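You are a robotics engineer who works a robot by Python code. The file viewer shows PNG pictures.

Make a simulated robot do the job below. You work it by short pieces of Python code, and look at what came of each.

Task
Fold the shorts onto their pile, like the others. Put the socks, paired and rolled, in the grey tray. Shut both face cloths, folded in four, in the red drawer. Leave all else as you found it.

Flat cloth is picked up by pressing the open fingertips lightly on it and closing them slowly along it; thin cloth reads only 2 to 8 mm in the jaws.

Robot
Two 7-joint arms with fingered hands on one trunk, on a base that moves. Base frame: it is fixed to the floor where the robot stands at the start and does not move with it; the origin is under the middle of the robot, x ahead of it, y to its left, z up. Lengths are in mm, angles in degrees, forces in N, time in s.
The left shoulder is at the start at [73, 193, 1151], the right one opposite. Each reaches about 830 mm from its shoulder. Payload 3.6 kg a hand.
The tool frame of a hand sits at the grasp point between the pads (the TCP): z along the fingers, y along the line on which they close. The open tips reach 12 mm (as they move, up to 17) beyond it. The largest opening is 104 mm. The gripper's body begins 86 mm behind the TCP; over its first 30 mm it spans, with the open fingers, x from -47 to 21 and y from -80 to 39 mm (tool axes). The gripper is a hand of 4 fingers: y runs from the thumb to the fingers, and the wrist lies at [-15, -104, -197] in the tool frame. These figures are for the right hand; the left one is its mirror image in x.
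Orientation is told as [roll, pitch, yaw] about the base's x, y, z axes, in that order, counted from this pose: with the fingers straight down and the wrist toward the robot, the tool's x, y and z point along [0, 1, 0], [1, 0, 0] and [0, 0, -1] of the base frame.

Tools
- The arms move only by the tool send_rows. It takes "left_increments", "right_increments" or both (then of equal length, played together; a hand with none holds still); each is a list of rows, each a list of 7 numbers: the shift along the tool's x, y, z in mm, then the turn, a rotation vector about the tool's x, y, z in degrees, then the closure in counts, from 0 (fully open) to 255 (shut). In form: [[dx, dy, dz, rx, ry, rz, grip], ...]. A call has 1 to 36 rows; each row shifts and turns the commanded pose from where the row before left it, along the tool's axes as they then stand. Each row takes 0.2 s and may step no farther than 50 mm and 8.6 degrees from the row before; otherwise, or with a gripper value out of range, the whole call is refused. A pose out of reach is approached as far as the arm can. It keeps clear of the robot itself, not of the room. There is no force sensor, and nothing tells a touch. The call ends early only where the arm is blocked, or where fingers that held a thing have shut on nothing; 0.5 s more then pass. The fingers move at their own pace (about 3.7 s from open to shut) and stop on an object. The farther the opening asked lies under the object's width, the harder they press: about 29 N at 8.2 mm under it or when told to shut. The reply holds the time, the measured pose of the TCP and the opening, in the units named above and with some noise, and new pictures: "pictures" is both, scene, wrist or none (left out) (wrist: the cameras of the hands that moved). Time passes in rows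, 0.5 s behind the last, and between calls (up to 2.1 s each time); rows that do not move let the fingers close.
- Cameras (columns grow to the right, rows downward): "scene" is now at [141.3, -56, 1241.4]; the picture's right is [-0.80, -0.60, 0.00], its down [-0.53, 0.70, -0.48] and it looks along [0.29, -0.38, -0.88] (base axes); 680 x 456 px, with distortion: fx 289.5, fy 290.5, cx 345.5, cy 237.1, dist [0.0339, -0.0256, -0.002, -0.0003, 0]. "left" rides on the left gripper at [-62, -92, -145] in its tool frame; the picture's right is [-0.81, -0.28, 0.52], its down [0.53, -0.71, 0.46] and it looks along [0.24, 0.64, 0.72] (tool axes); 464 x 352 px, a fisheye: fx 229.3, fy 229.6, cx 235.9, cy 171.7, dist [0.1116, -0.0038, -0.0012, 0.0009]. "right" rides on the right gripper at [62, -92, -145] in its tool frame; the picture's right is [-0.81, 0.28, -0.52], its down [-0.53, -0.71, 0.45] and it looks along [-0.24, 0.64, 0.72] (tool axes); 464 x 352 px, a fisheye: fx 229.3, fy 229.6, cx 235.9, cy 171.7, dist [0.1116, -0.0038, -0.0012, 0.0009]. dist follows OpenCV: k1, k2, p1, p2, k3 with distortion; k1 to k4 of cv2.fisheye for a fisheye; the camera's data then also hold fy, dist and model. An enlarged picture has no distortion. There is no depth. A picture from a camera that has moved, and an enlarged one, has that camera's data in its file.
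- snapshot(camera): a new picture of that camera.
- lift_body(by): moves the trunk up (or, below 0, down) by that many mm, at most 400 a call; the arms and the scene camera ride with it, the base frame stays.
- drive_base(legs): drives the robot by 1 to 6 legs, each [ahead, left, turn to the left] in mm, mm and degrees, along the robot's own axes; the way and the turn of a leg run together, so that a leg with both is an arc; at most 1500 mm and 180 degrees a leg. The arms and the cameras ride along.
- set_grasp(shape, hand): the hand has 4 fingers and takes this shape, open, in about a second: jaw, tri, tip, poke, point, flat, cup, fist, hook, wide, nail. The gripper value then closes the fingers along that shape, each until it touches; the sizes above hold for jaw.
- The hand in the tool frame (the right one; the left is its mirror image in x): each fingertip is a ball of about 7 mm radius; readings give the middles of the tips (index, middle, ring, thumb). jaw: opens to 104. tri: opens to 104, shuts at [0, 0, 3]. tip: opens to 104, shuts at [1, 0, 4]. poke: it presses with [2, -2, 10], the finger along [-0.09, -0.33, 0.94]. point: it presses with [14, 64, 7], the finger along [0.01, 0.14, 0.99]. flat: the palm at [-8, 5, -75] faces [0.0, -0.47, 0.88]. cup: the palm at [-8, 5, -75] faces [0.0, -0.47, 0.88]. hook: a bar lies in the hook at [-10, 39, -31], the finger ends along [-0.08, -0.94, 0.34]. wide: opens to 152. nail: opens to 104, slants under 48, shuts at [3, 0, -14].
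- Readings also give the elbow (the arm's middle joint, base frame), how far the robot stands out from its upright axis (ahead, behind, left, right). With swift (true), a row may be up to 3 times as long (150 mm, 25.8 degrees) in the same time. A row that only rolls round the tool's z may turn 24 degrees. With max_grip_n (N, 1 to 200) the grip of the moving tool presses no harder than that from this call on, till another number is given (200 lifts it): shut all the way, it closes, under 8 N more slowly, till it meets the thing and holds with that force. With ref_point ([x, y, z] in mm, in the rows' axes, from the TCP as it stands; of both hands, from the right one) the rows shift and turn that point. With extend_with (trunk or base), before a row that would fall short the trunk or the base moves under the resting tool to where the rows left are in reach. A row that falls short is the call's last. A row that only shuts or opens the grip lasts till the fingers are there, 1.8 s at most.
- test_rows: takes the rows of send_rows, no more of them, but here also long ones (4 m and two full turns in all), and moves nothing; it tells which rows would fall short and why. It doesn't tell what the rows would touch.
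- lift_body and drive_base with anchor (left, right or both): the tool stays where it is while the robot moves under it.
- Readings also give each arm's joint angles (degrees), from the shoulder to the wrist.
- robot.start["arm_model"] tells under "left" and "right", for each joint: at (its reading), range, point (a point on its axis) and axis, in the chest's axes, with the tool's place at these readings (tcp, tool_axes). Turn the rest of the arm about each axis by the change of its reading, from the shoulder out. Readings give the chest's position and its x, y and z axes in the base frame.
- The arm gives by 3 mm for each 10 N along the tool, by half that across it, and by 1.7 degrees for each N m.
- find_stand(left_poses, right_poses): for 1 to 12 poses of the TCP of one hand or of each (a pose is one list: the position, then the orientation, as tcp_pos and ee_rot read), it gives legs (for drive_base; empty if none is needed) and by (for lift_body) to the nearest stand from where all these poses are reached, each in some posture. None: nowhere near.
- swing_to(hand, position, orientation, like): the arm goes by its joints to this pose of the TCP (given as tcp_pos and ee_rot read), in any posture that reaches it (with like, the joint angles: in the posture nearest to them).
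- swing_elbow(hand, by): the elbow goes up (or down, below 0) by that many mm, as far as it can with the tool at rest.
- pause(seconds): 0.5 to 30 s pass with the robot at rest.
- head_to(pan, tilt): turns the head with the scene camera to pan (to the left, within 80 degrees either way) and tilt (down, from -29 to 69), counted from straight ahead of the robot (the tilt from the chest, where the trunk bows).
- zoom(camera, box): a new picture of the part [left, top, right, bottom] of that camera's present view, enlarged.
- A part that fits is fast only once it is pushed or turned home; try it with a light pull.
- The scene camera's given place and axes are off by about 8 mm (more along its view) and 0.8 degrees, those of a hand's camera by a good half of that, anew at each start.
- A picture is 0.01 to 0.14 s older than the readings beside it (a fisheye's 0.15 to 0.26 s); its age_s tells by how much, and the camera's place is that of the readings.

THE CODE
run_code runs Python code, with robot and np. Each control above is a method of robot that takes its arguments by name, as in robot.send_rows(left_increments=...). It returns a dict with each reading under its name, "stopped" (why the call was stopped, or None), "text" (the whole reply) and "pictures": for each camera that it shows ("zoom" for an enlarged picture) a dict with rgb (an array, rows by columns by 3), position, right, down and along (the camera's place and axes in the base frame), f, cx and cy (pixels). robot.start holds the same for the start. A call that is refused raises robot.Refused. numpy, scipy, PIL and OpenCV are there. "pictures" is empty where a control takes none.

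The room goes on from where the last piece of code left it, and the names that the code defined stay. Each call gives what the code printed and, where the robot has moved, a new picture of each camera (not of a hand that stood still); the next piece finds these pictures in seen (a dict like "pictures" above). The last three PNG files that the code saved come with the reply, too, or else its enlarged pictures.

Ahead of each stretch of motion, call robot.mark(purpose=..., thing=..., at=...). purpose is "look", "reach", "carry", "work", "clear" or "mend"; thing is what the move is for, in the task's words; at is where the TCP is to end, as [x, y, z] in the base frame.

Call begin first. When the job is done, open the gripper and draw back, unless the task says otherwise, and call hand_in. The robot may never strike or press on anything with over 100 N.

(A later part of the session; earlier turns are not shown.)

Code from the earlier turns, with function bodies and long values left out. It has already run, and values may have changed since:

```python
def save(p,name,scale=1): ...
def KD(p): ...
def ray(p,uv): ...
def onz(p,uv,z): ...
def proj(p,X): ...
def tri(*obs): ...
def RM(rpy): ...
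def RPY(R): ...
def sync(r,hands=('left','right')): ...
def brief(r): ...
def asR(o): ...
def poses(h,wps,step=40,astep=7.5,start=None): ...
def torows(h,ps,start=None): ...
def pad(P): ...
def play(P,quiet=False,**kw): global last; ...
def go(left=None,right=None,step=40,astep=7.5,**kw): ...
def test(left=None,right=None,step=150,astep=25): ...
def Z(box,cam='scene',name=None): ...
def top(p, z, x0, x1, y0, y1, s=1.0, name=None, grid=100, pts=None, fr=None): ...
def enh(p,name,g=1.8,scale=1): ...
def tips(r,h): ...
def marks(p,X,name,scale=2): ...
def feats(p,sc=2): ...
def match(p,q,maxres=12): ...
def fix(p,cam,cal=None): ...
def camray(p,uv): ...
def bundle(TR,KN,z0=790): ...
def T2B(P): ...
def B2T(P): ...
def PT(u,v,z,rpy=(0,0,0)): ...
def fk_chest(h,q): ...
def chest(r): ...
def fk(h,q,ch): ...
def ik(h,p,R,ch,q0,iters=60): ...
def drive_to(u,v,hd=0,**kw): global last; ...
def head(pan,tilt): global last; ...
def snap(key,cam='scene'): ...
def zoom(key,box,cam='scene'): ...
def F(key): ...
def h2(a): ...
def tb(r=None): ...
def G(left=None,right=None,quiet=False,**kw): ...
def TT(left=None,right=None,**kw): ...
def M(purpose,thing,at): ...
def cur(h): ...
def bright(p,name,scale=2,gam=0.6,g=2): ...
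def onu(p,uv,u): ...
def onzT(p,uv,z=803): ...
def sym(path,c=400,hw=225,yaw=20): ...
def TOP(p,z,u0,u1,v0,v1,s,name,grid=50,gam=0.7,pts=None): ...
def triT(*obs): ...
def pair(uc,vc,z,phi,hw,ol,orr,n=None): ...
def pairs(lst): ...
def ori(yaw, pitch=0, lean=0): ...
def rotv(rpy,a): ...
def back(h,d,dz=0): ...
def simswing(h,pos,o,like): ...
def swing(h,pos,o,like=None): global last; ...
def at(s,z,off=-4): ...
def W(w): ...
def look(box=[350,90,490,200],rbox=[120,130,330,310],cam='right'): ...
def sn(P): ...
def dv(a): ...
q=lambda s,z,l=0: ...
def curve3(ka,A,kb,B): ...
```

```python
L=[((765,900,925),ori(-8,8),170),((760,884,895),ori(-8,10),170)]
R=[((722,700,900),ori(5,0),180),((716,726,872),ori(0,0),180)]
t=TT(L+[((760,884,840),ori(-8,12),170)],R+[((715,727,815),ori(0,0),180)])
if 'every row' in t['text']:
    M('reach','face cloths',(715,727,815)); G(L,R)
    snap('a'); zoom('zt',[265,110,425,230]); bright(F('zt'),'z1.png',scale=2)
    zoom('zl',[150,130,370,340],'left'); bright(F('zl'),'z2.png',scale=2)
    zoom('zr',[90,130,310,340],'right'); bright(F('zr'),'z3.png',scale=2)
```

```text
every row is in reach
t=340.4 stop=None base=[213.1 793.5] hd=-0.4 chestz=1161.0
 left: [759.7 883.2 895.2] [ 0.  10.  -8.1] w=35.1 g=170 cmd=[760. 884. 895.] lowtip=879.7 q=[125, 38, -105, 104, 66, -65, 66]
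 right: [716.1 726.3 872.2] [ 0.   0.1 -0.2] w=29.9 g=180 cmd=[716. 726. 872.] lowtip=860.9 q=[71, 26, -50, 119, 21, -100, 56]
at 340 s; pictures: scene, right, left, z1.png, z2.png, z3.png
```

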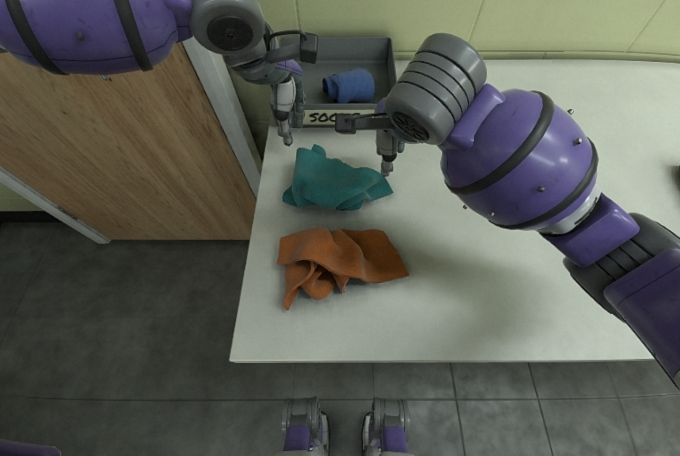

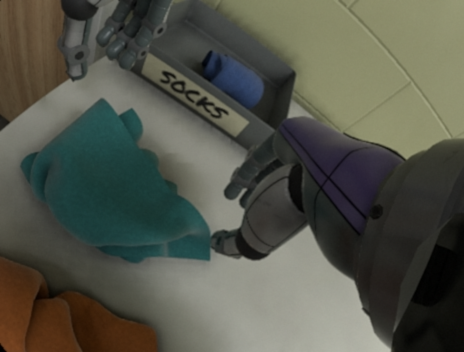

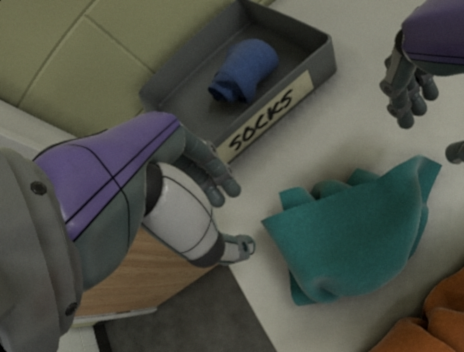

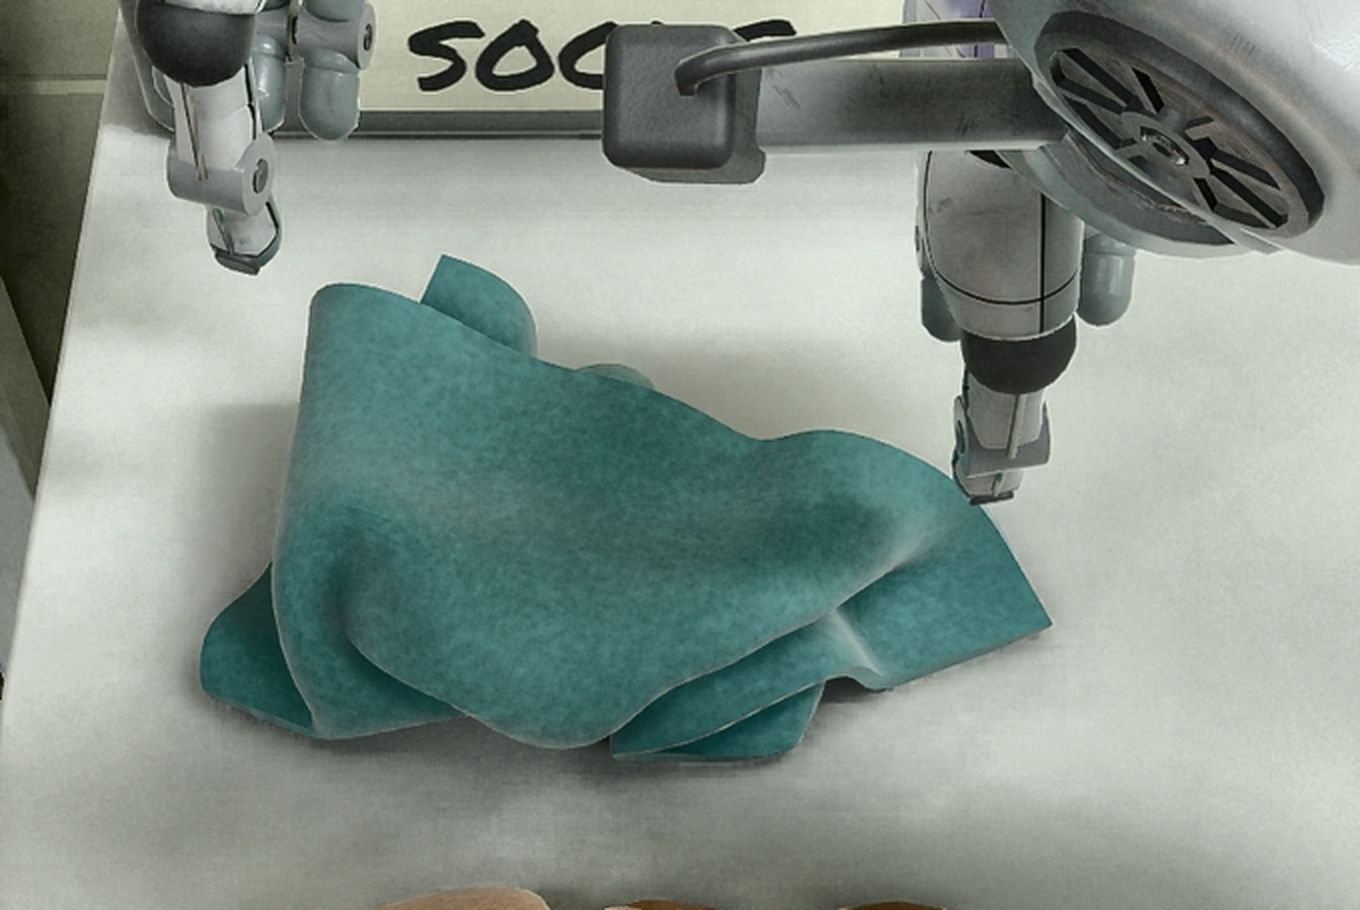

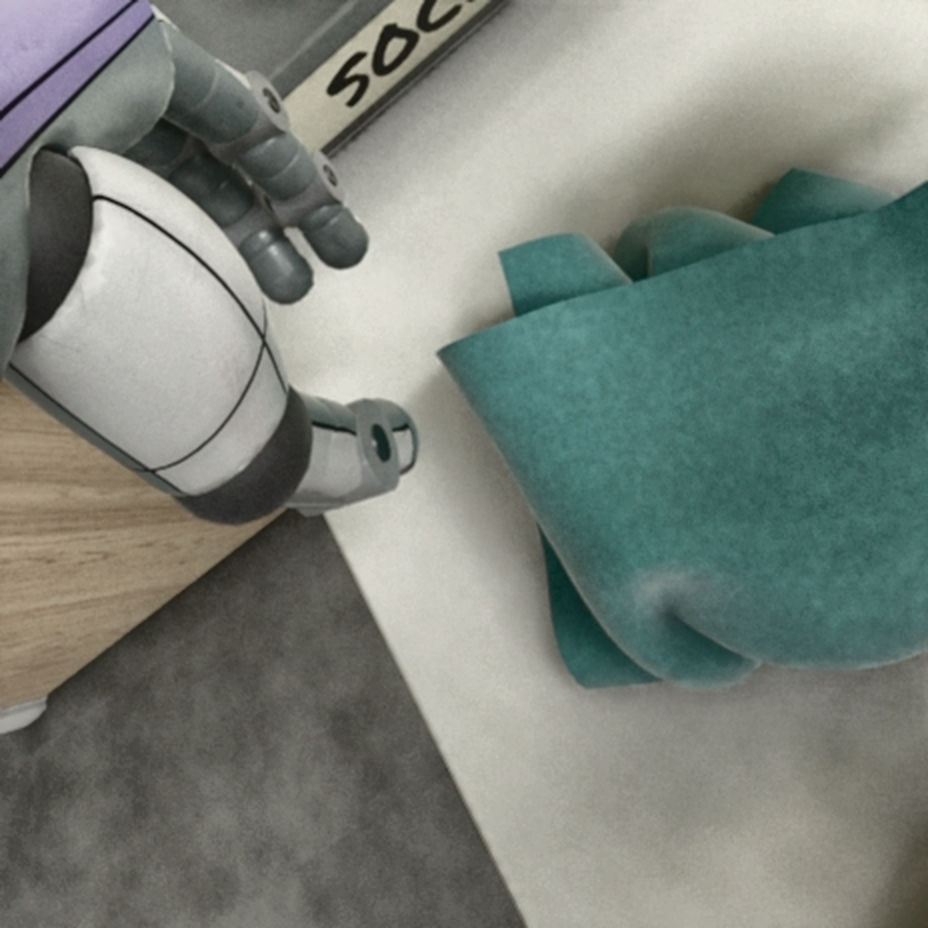

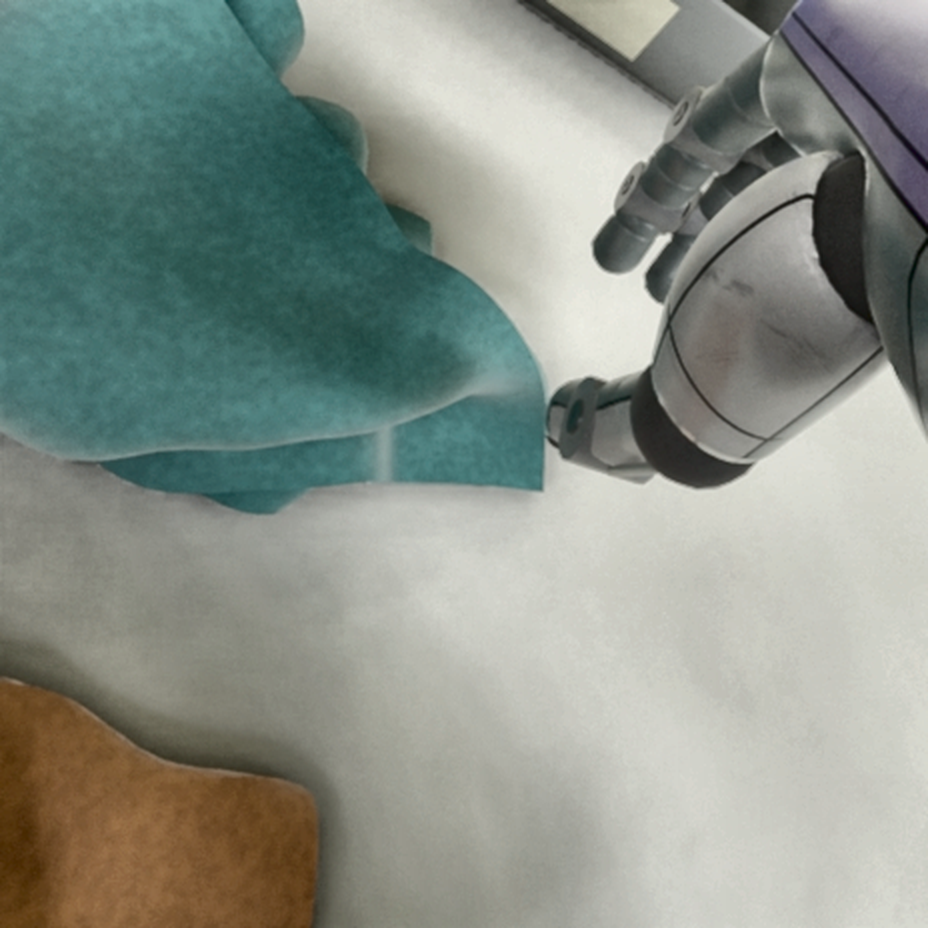

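```python
G([((756,876,860),ori(-2,12),170,2),((756,876,839),ori(-2,12),170,2)],[((715,727,835),ori(0,0),180,2),((715,727,814.5),ori(0,0),180,2)],quiet=True); tb()
G([((749,876,838),ori(-2,10),255,5),(None,None,255,1)],[((709,727,814.5),ori(0,0),255,5),(None,None,255,1)],quiet=True); tb()
M('carry','face cloths',(720,690,1110))
G([((748,888,900),ori(-2,4),255,3)],[((712,712,880),ori(0,0),255,3)])
snap('a'); zoom('zt',[255,100,435,235]); bright(F('zt'),'z1.png',scale=2)
zoom('zl',[150,130,370,340],'left'); bright(F('zl'),'z2.png',scale=2)
zoom('zr',[90,130,310,340],'right'); bright(F('zr'),'z3.png',scale=2)
```

```text
t=341.6 stop=None base=[213.1 793.5] hd=-0.4 chestz=1161.9
 left: [756.  875.8 839.3] [-0.1 11.8 -2.2] w=35.1 g=170 cmd=[756. 876. 839.] lowtip=823.1 q=[119, 34, -108, 101, 61, -64, 75]
 right: [715.3 726.8 814.7] [ 0.1  0.1 -0.1] w=29.9 g=180 cmd=[715.  727.  814.5] lowtip=803.3 q=[65, 27, -52, 115, 15, -92, 56]
t=343.3 stop=None base=[213.1 793.5] hd=-0.4 chestz=1161.9
 left: [749.  875.4 837.5] [-0.1  9.9 -2.2] w=0.0 g=255 cmd=[749. 876. 838.] lowtip=824.0 q=[119, 35, -108, 104, 57, -64, 79]
 right: [709.6 726.7 815.7] [ 0.1  0.  -0.1] w=0.0 g=255 cmd=[709.  727.  814.5] lowtip=802.5 q=[64, 28, -52, 117, 15, -92, 57]
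t=344.5 stop=None base=[213.1 793.5] hd=-0.4 chestz=1163.7
 left: [747.7 886.1 900.6] [-0.2  3.9 -2.2] w=0.0 g=255 cmd=[748. 888. 900.] lowtip=887.9 q=[125, 40, -106, 113, 56, -68, 81]
 right: [711.6 712.9 881. ] [ 0.1  0.  -0. ] w=0.0 g=255 cmd=[712. 712. 880.] lowtip=869.5 q=[70, 29, -48, 122, 22, -101, 55]
at 345 s; pictures: scene, right, left, z1.png, z2.png, z3.png
```

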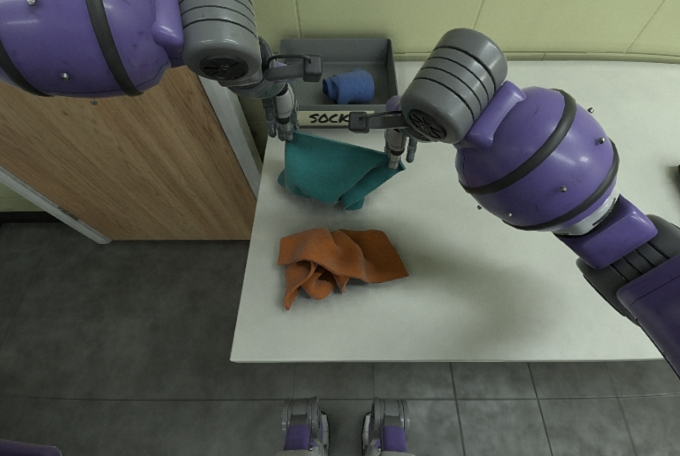

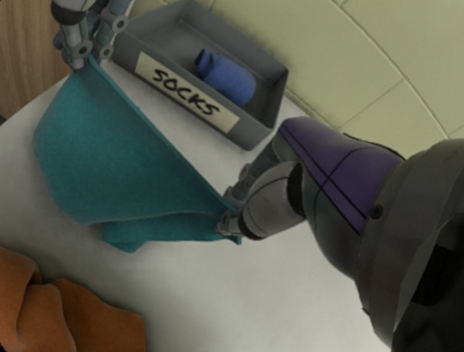

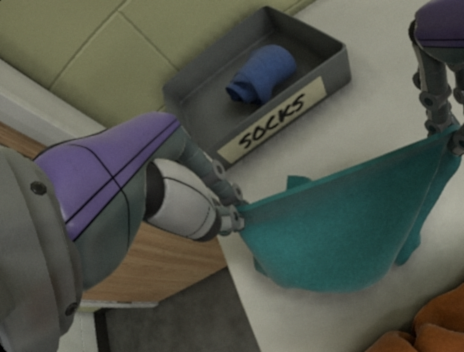

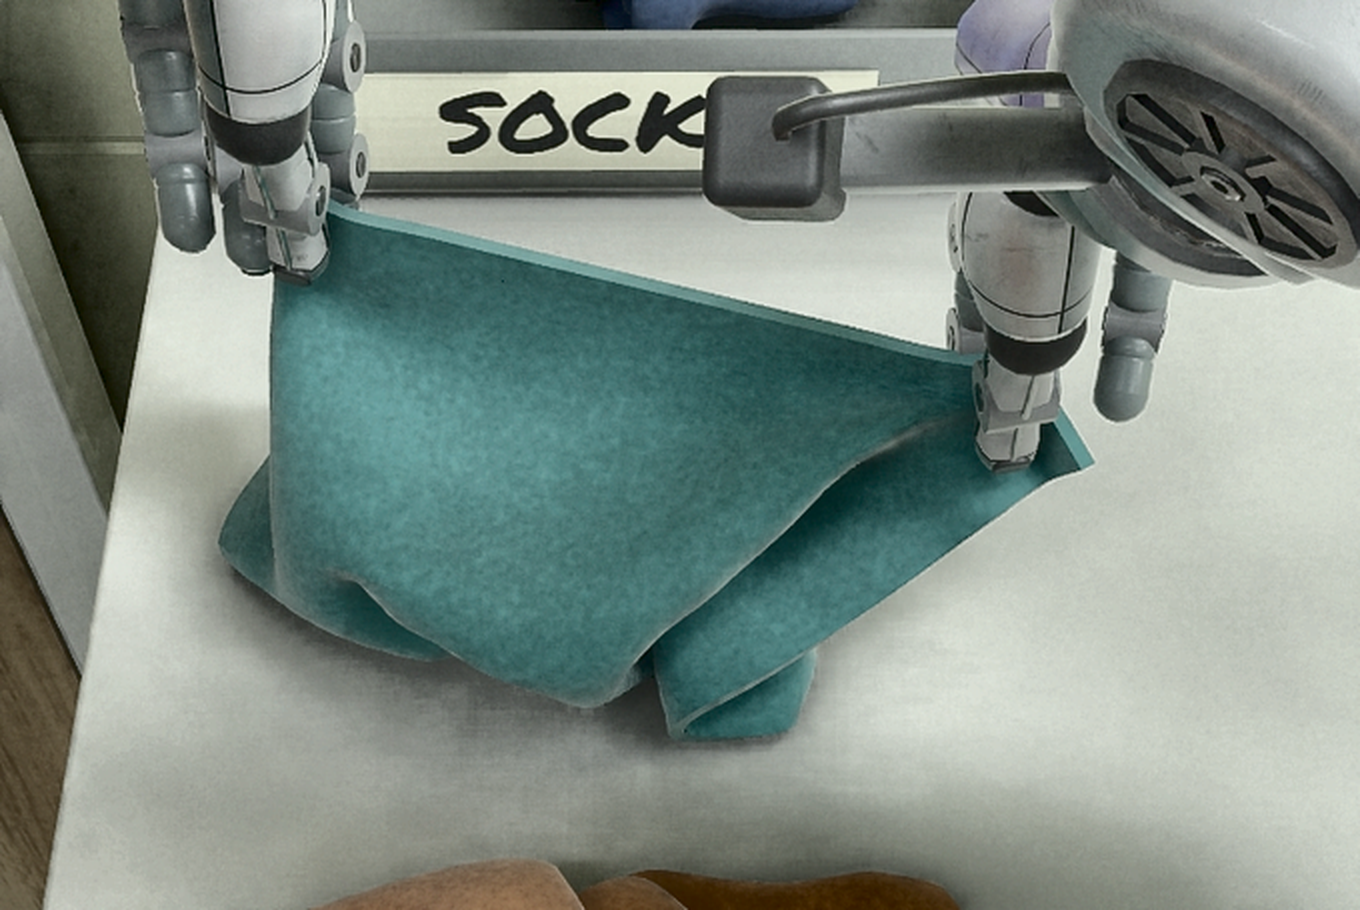

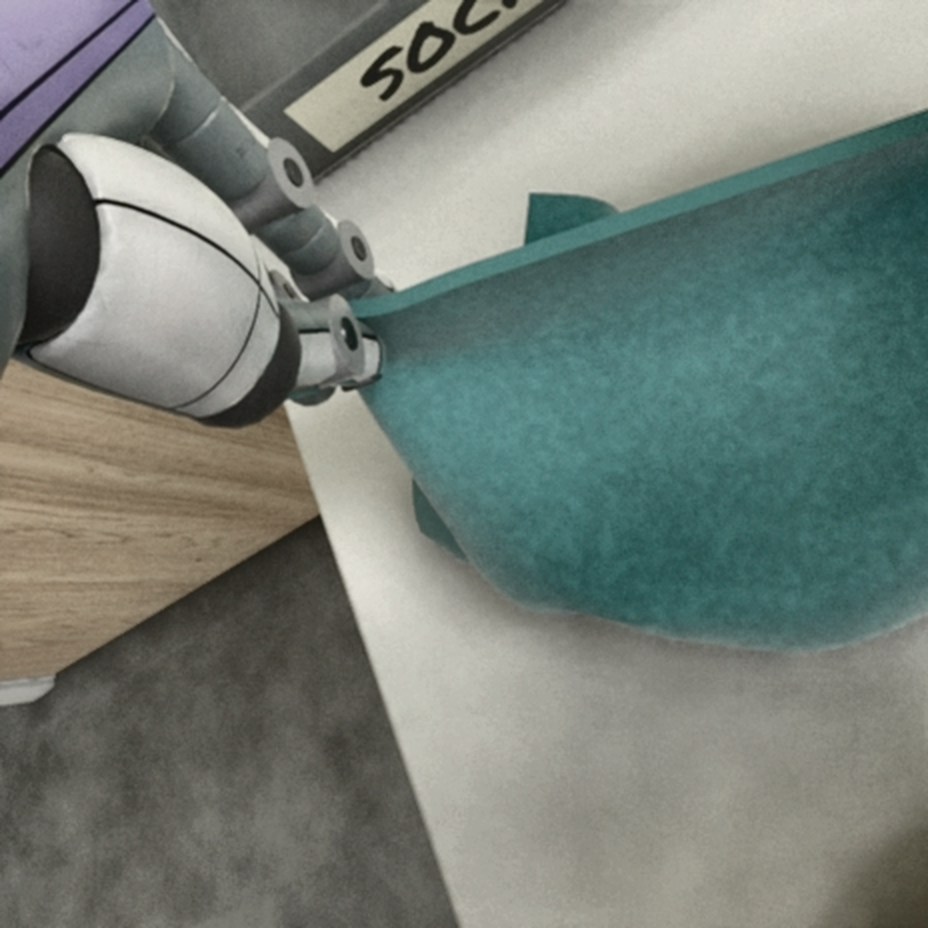

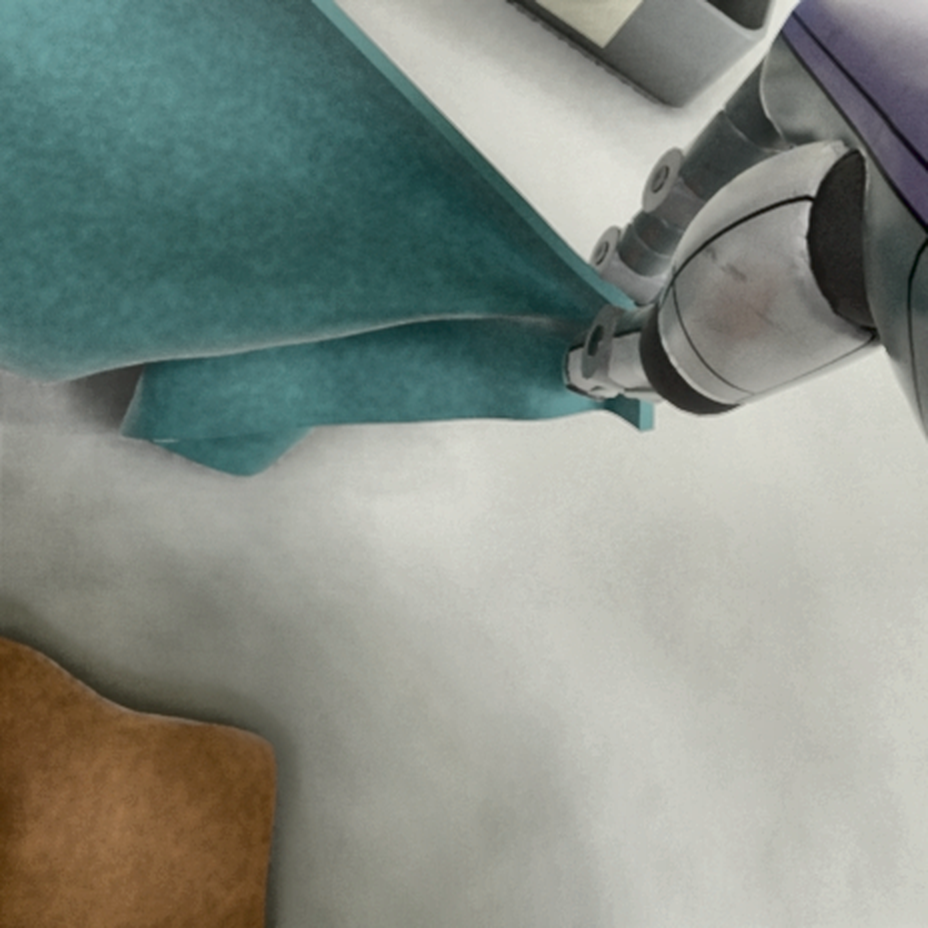

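```python
L=[((750,880,1000),ori(-8,-12),255),((765,875,1115),ori(-10,-28),255)]
R=[((740,701,995),ori(8,-14),255),((765,695,1115),ori(10,-28),255)]
t=TT(L,R)
if 'every row' in t['text']:
    G(L,R)
    snap('a'); bright(F('a'),'z1.png',scale=2)
    snap('l','left'); bright(F('l'),'z2.png',scale=2); snap('r','right'); bright(F('r'),'z3.png',scale=2)
```

```text
every row is in reach
t=346.4 stop=None base=[213.1 793.5] hd=-0.4 chestz=1162.8
 left: [ 764.6  873.7 1115.4] [ -0.1 -27.8 -10.1] w=0.0 g=255 cmd=[ 765.  875. 1115.] lowtip=1104.0 q=[141, 48, -96, 128, 44, -71, 82]
 right: [ 764.3  696.1 1114.7] [  0.2 -27.8   9.9] w=0.0 g=255 cmd=[ 765.  695. 1115.] lowtip=1099.9 q=[90, 32, -35, 128, 30, -97, 44]
at 348 s; pictures: scene, right, left, z1.png, z2.png, z3.png
```

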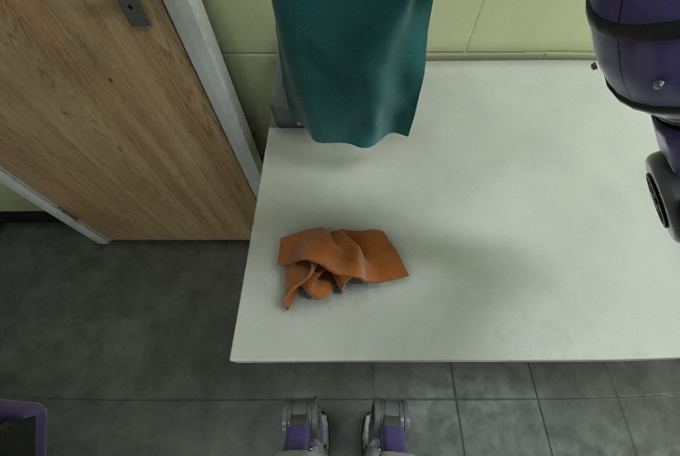

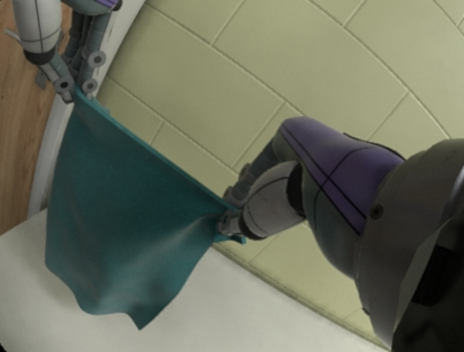

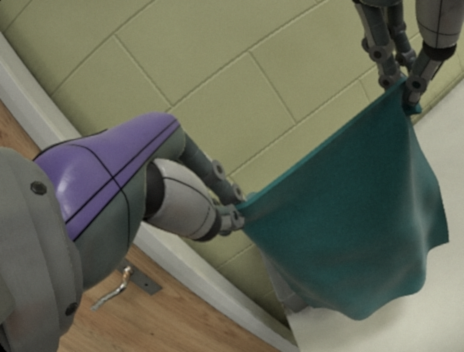

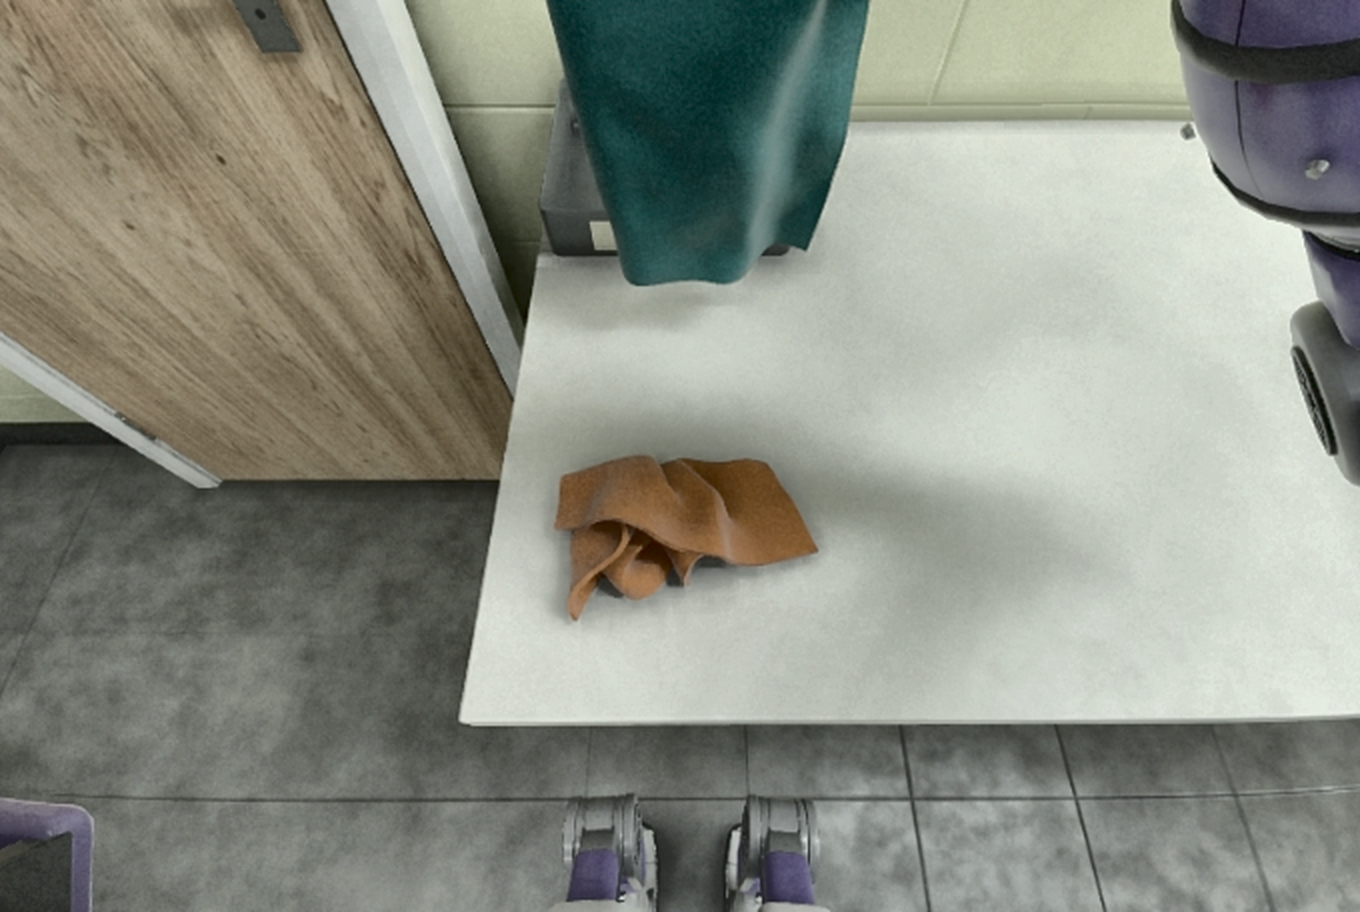

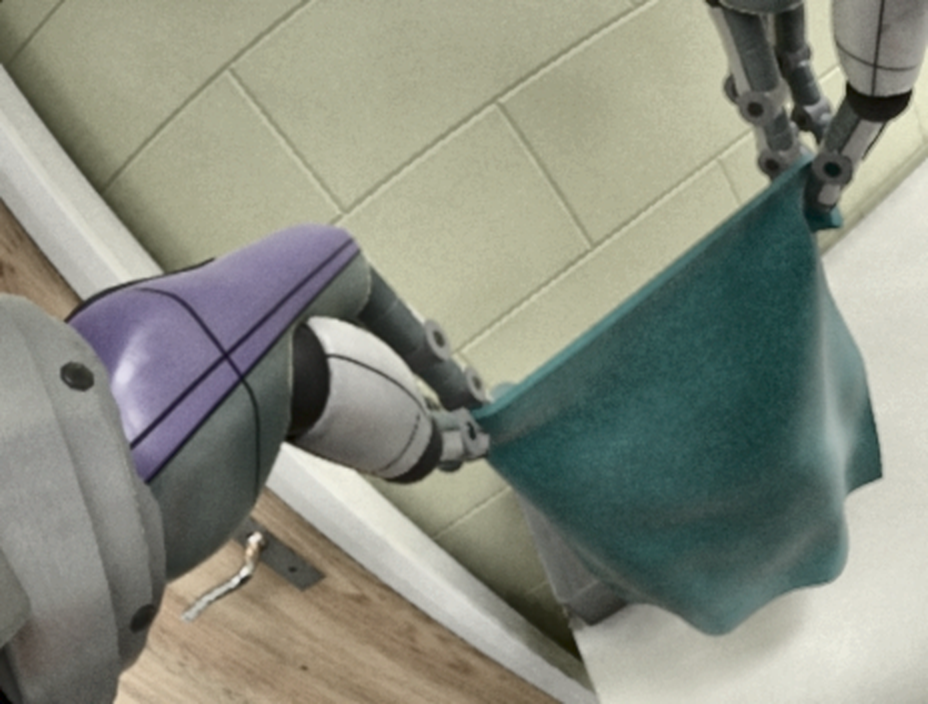

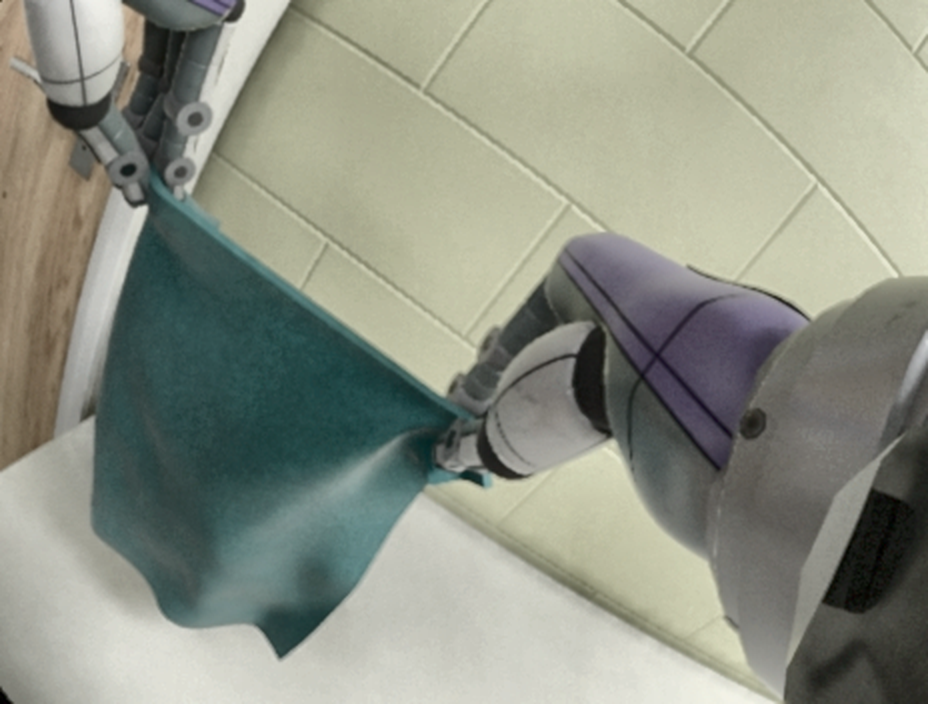

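```python
triT(('a',h2((808,249))),('r',h2((282,658))),('l',h2((880,477))))
triT(('a',h2((632,283))),('r',h2((94,527))),('l',h2((560,560))))
zoom('zr',[30,60,150,160],'right'); bright(F('zr'),'z1.png',scale=2)
zoom('zl',[200,160,320,260],'left'); bright(F('zl'),'z2.png',scale=2)
zoom('zt',[250,0,450,160]); bright(F('zt'),'z3.png',scale=2)
```

```text
[760.4 694.2 903.6] [3.3, 5.8, 4.6]
[748.4 851.5 947.7] [48.1, 33.3, 77.0]
at 351 s; pictures: z1.png, z2.png, z3.png
```

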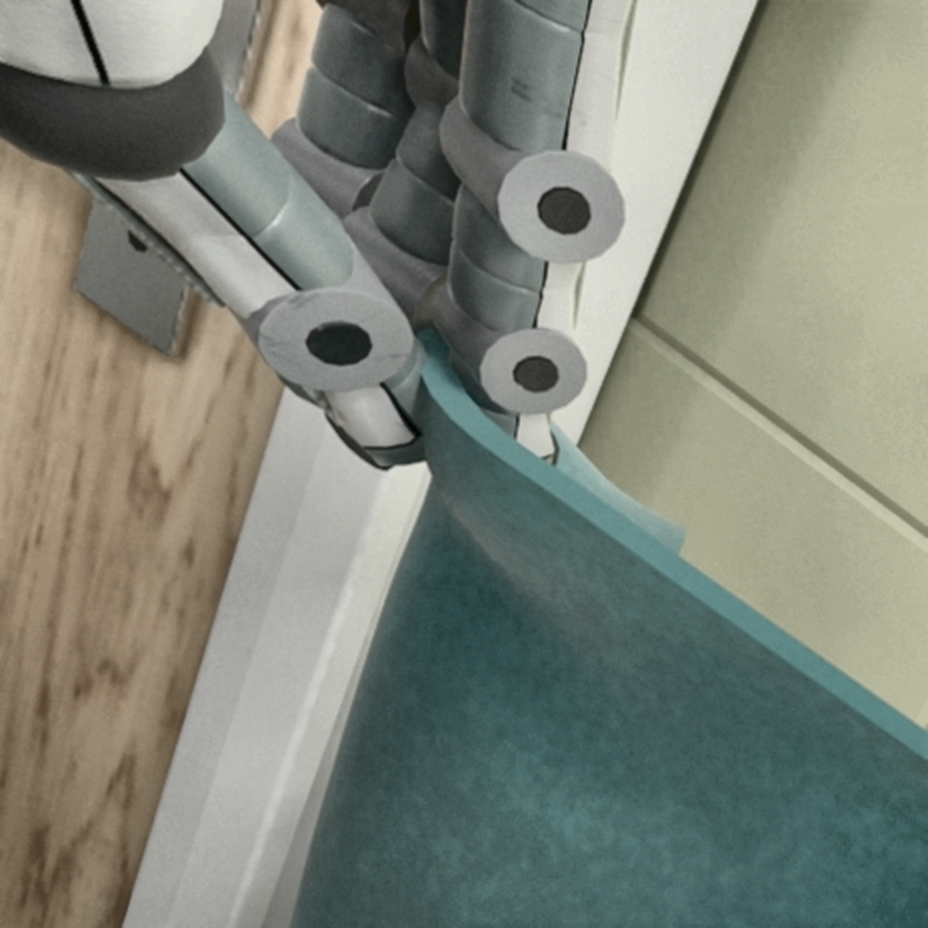

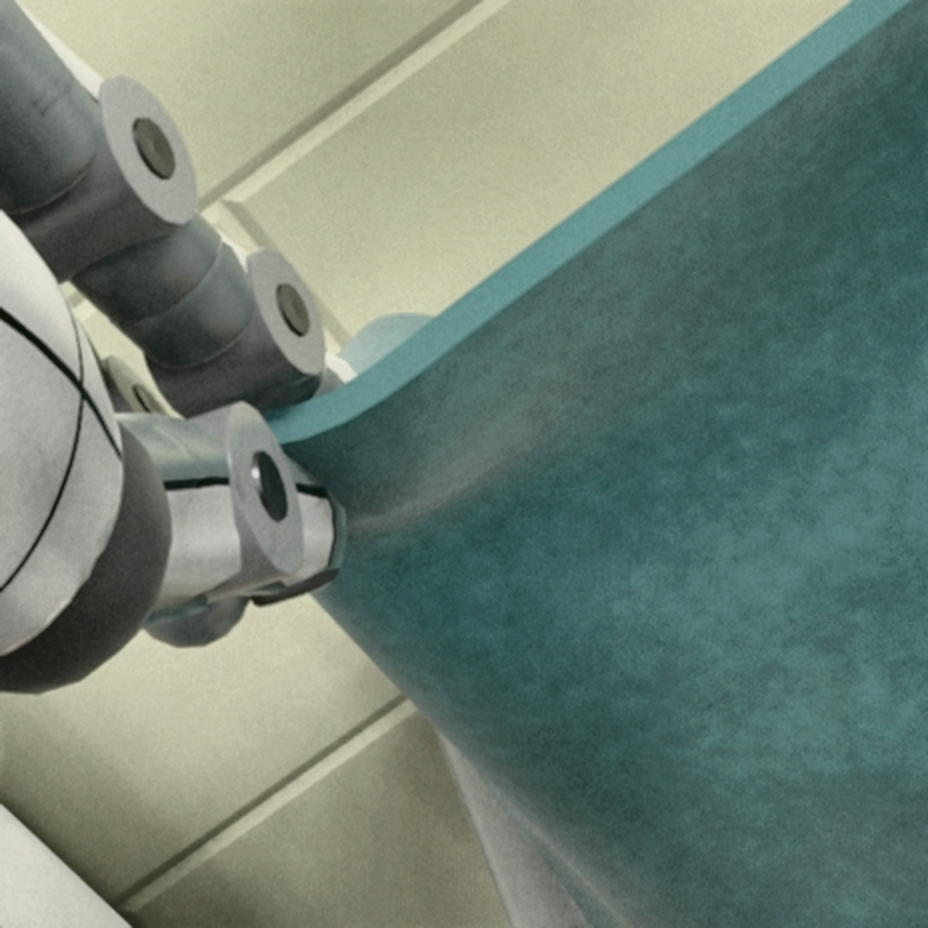

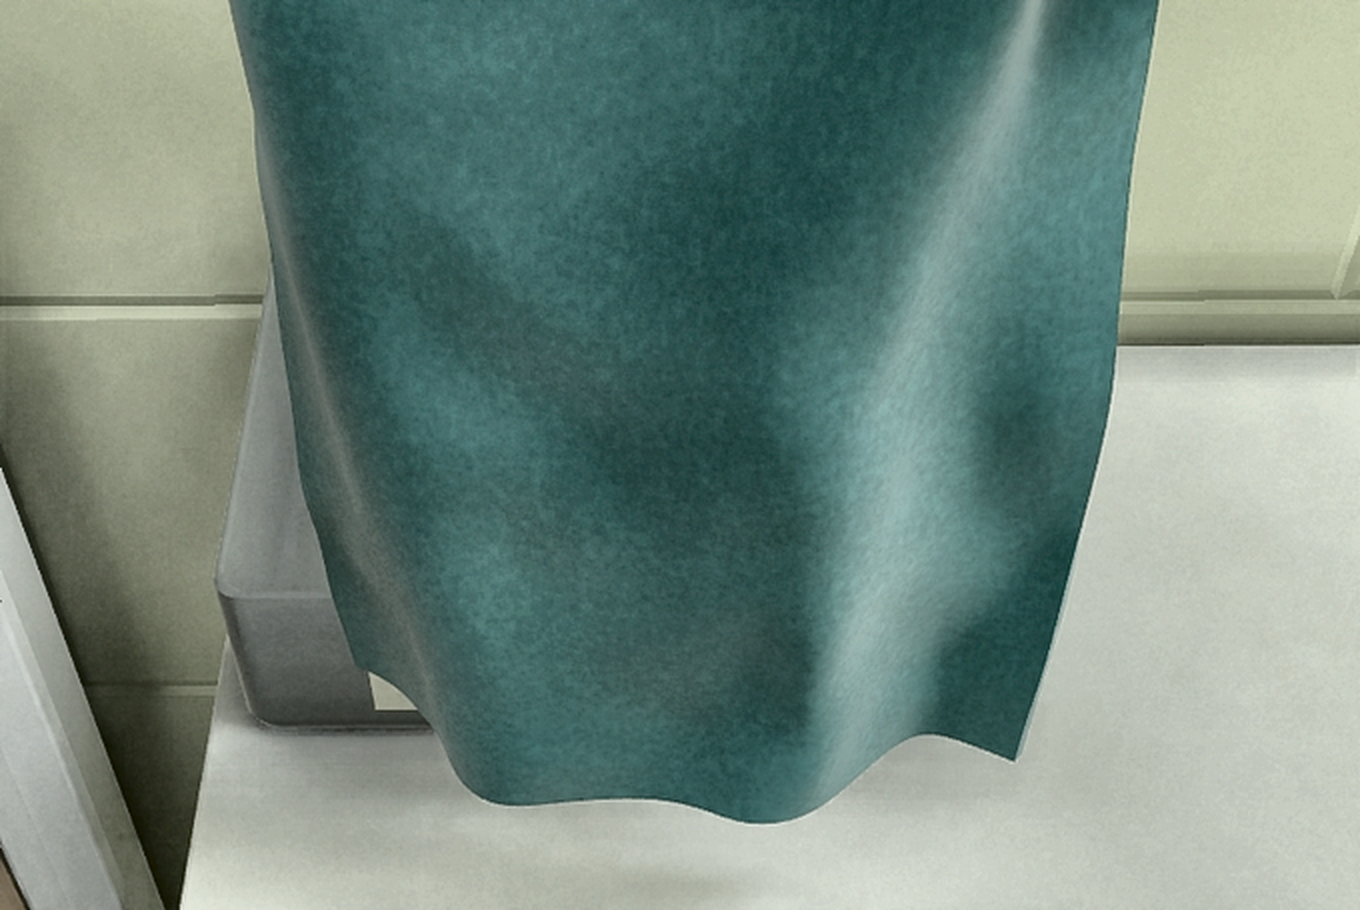

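```python
M('carry','face cloths',(610,240,1115))
drive_to(60,335); tb()
snap('a'); bright(F('a'),'z1.png',scale=2)
```

```text
t=355.6 stopped=None base=[121.2, 319.4, -9.8] chest=[174.4, 309.8, 1162.8] trunk=[-387.0, 150.0]
 left: [675.0, 307.9, 1115.9] [-0.1, -27.9, -19.4] w=0.0 q=[141.2, 48.4, -96.1, 128.1, 44.3, -70.9, 81.5] elb=[471.0, 671.0, 1236.0] | cmd [ 675.   307.9 1115.9]
 right: [646.2, 132.9, 1114.9] [0.2, -27.9, 0.5] w=0.0 q=[89.6, 31.9, -35.0, 128.2, 30.1, -96.7, 43.8] elb=[379.0, -74.0, 1038.0] | cmd [ 646.2  132.9 1114.9]
base in T [ 63.3 335.7] 0.29999999999999893
t=355.6 stop=None base=[ 63.3 335.7] hd=0.3 chestz=1162.8
 left: [ 610.5  421.5 1115.9] [ -0.1 -27.9  -9.3] w=0.0 g=255 cmd=[ 610.5  421.5 1115.9] lowtip=1104.4 q=[141, 48, -96, 128, 44, -71, 82]
 right: [ 612.9  244.2 1114.9] [  0.2 -27.9  10.6] w=0.0 g=255 cmd=[ 612.9  244.2 1114.9] lowtip=1100.1 q=[90, 32, -35, 128, 30, -97, 44]
at 356 s; pictures: scene, right, left, z1.png
```

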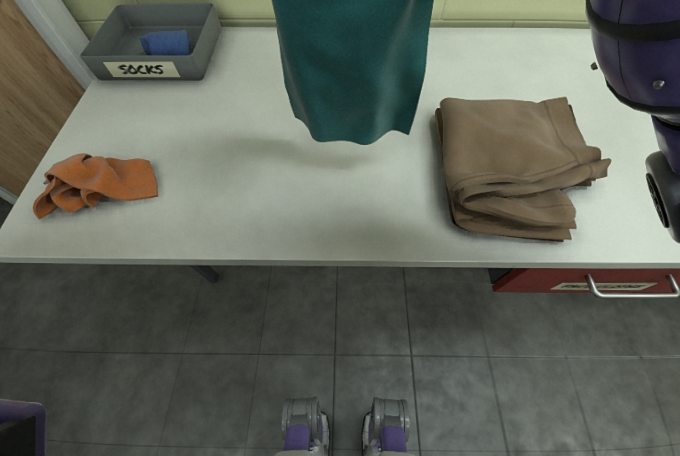

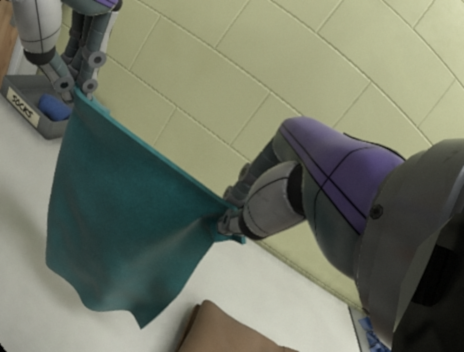

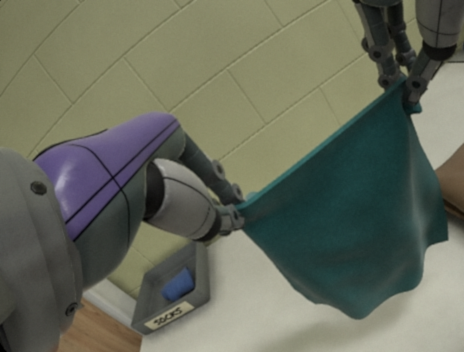

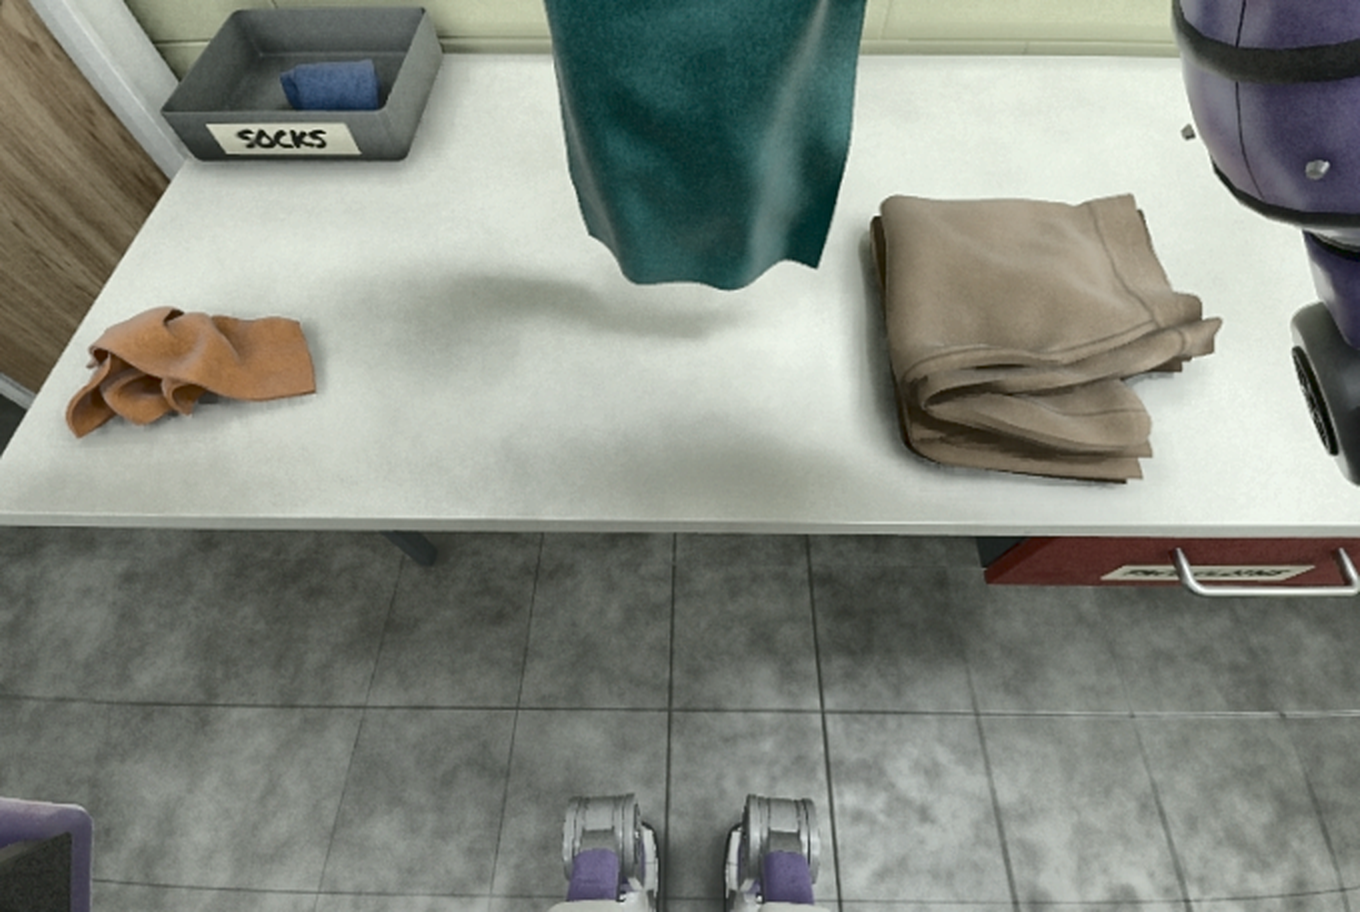

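```python
def two(u,v,z,pit,hw=89.5,yw=10,g=255,n=None,du=0):
    e=() if n is None else (n,)
    return ((u+du,v+hw,z),ori(-yw,pit),g,*e),((u-du,v-hw,z),ori(yw,pit),g,*e)
def both(*ws): return [w[0] for w in ws],[w[1] for w in ws]
L,R=both(two(545,345,1045,-30,n=4),two(545,345,1018,-28,n=2),two(640,345,935,-14,n=5),two(730,345,865,2,n=5),two(775,345,840,8,n=3))
t=TT(L,R)
if 'every row' in t['text']:
    M('work','face cloths',R[-1][0]); G(L,R)
    snap('a'); zoom('zt',[250,70,450,230]); bright(F('zt'),'z1.png',scale=2)
    snap('l','left'); snap('r','right')
```

```text
left hand would fall short: row 4 (row 4: joint 4 at its end (1 is at the shoulder); short by 13.0 mm and 0.0 degrees; another posture of the arm reaches the last pose; with extend_with the robot looks for a place from which the rows are in reach)
right hand would fall short: row 4 (row 4: joint 4 at its end (1 is at the shoulder); short by 10.0 mm and 0.0 degrees; another posture of the arm reaches the last pose; with extend_with the robot looks for a place from which the rows are in reach)
at 358 s; pictures: scene
```

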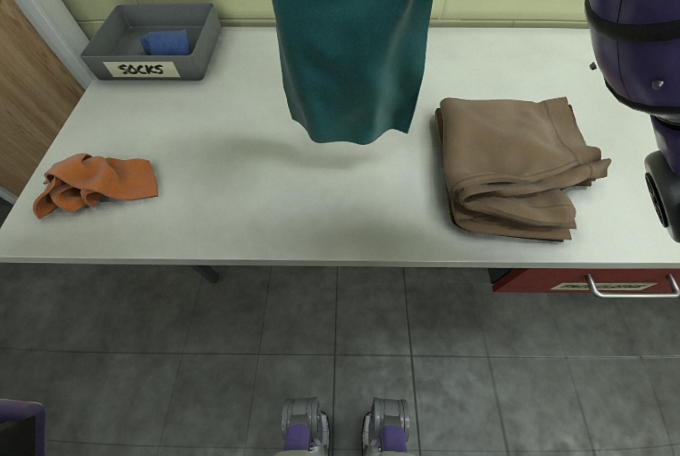

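```python
L,R=both(two(572,345,1045,-26,yw=13,n=4),two(572,345,1018,-23,yw=13,n=2),two(665,345,935,-11,n=5),two(750,345,865,2,n=5),two(790,345,840,6,n=3))
t=TT(L,R)
if 'every row' in t['text']:
    M('work','face cloths',R[-1][0]); G(L,R)
    snap('a'); zoom('zt',[250,70,450,230]); bright(F('zt'),'z1.png',scale=2)
    snap('l','left'); snap('r','right')
```

```text
every row is in reach
t=362.8 stop=None base=[ 63.2 335.6] hd=0.3 chestz=1162.8
 left: [789.3 432.3 841.4] [ -0.2   6.  -10.1] w=0.0 g=255 cmd=[790.  434.5 840. ] lowtip=828.3 q=[112, 10, -101, 36, 86, -48, 20]
 right: [789.5 257.5 841. ] [ 0.2  6.  10.1] w=0.0 g=255 cmd=[790.  255.5 840. ] lowtip=827.9 q=[97, 4, -46, 34, 37, -62, 12]
at 363 s; pictures: scene, right, left, z1.png
```

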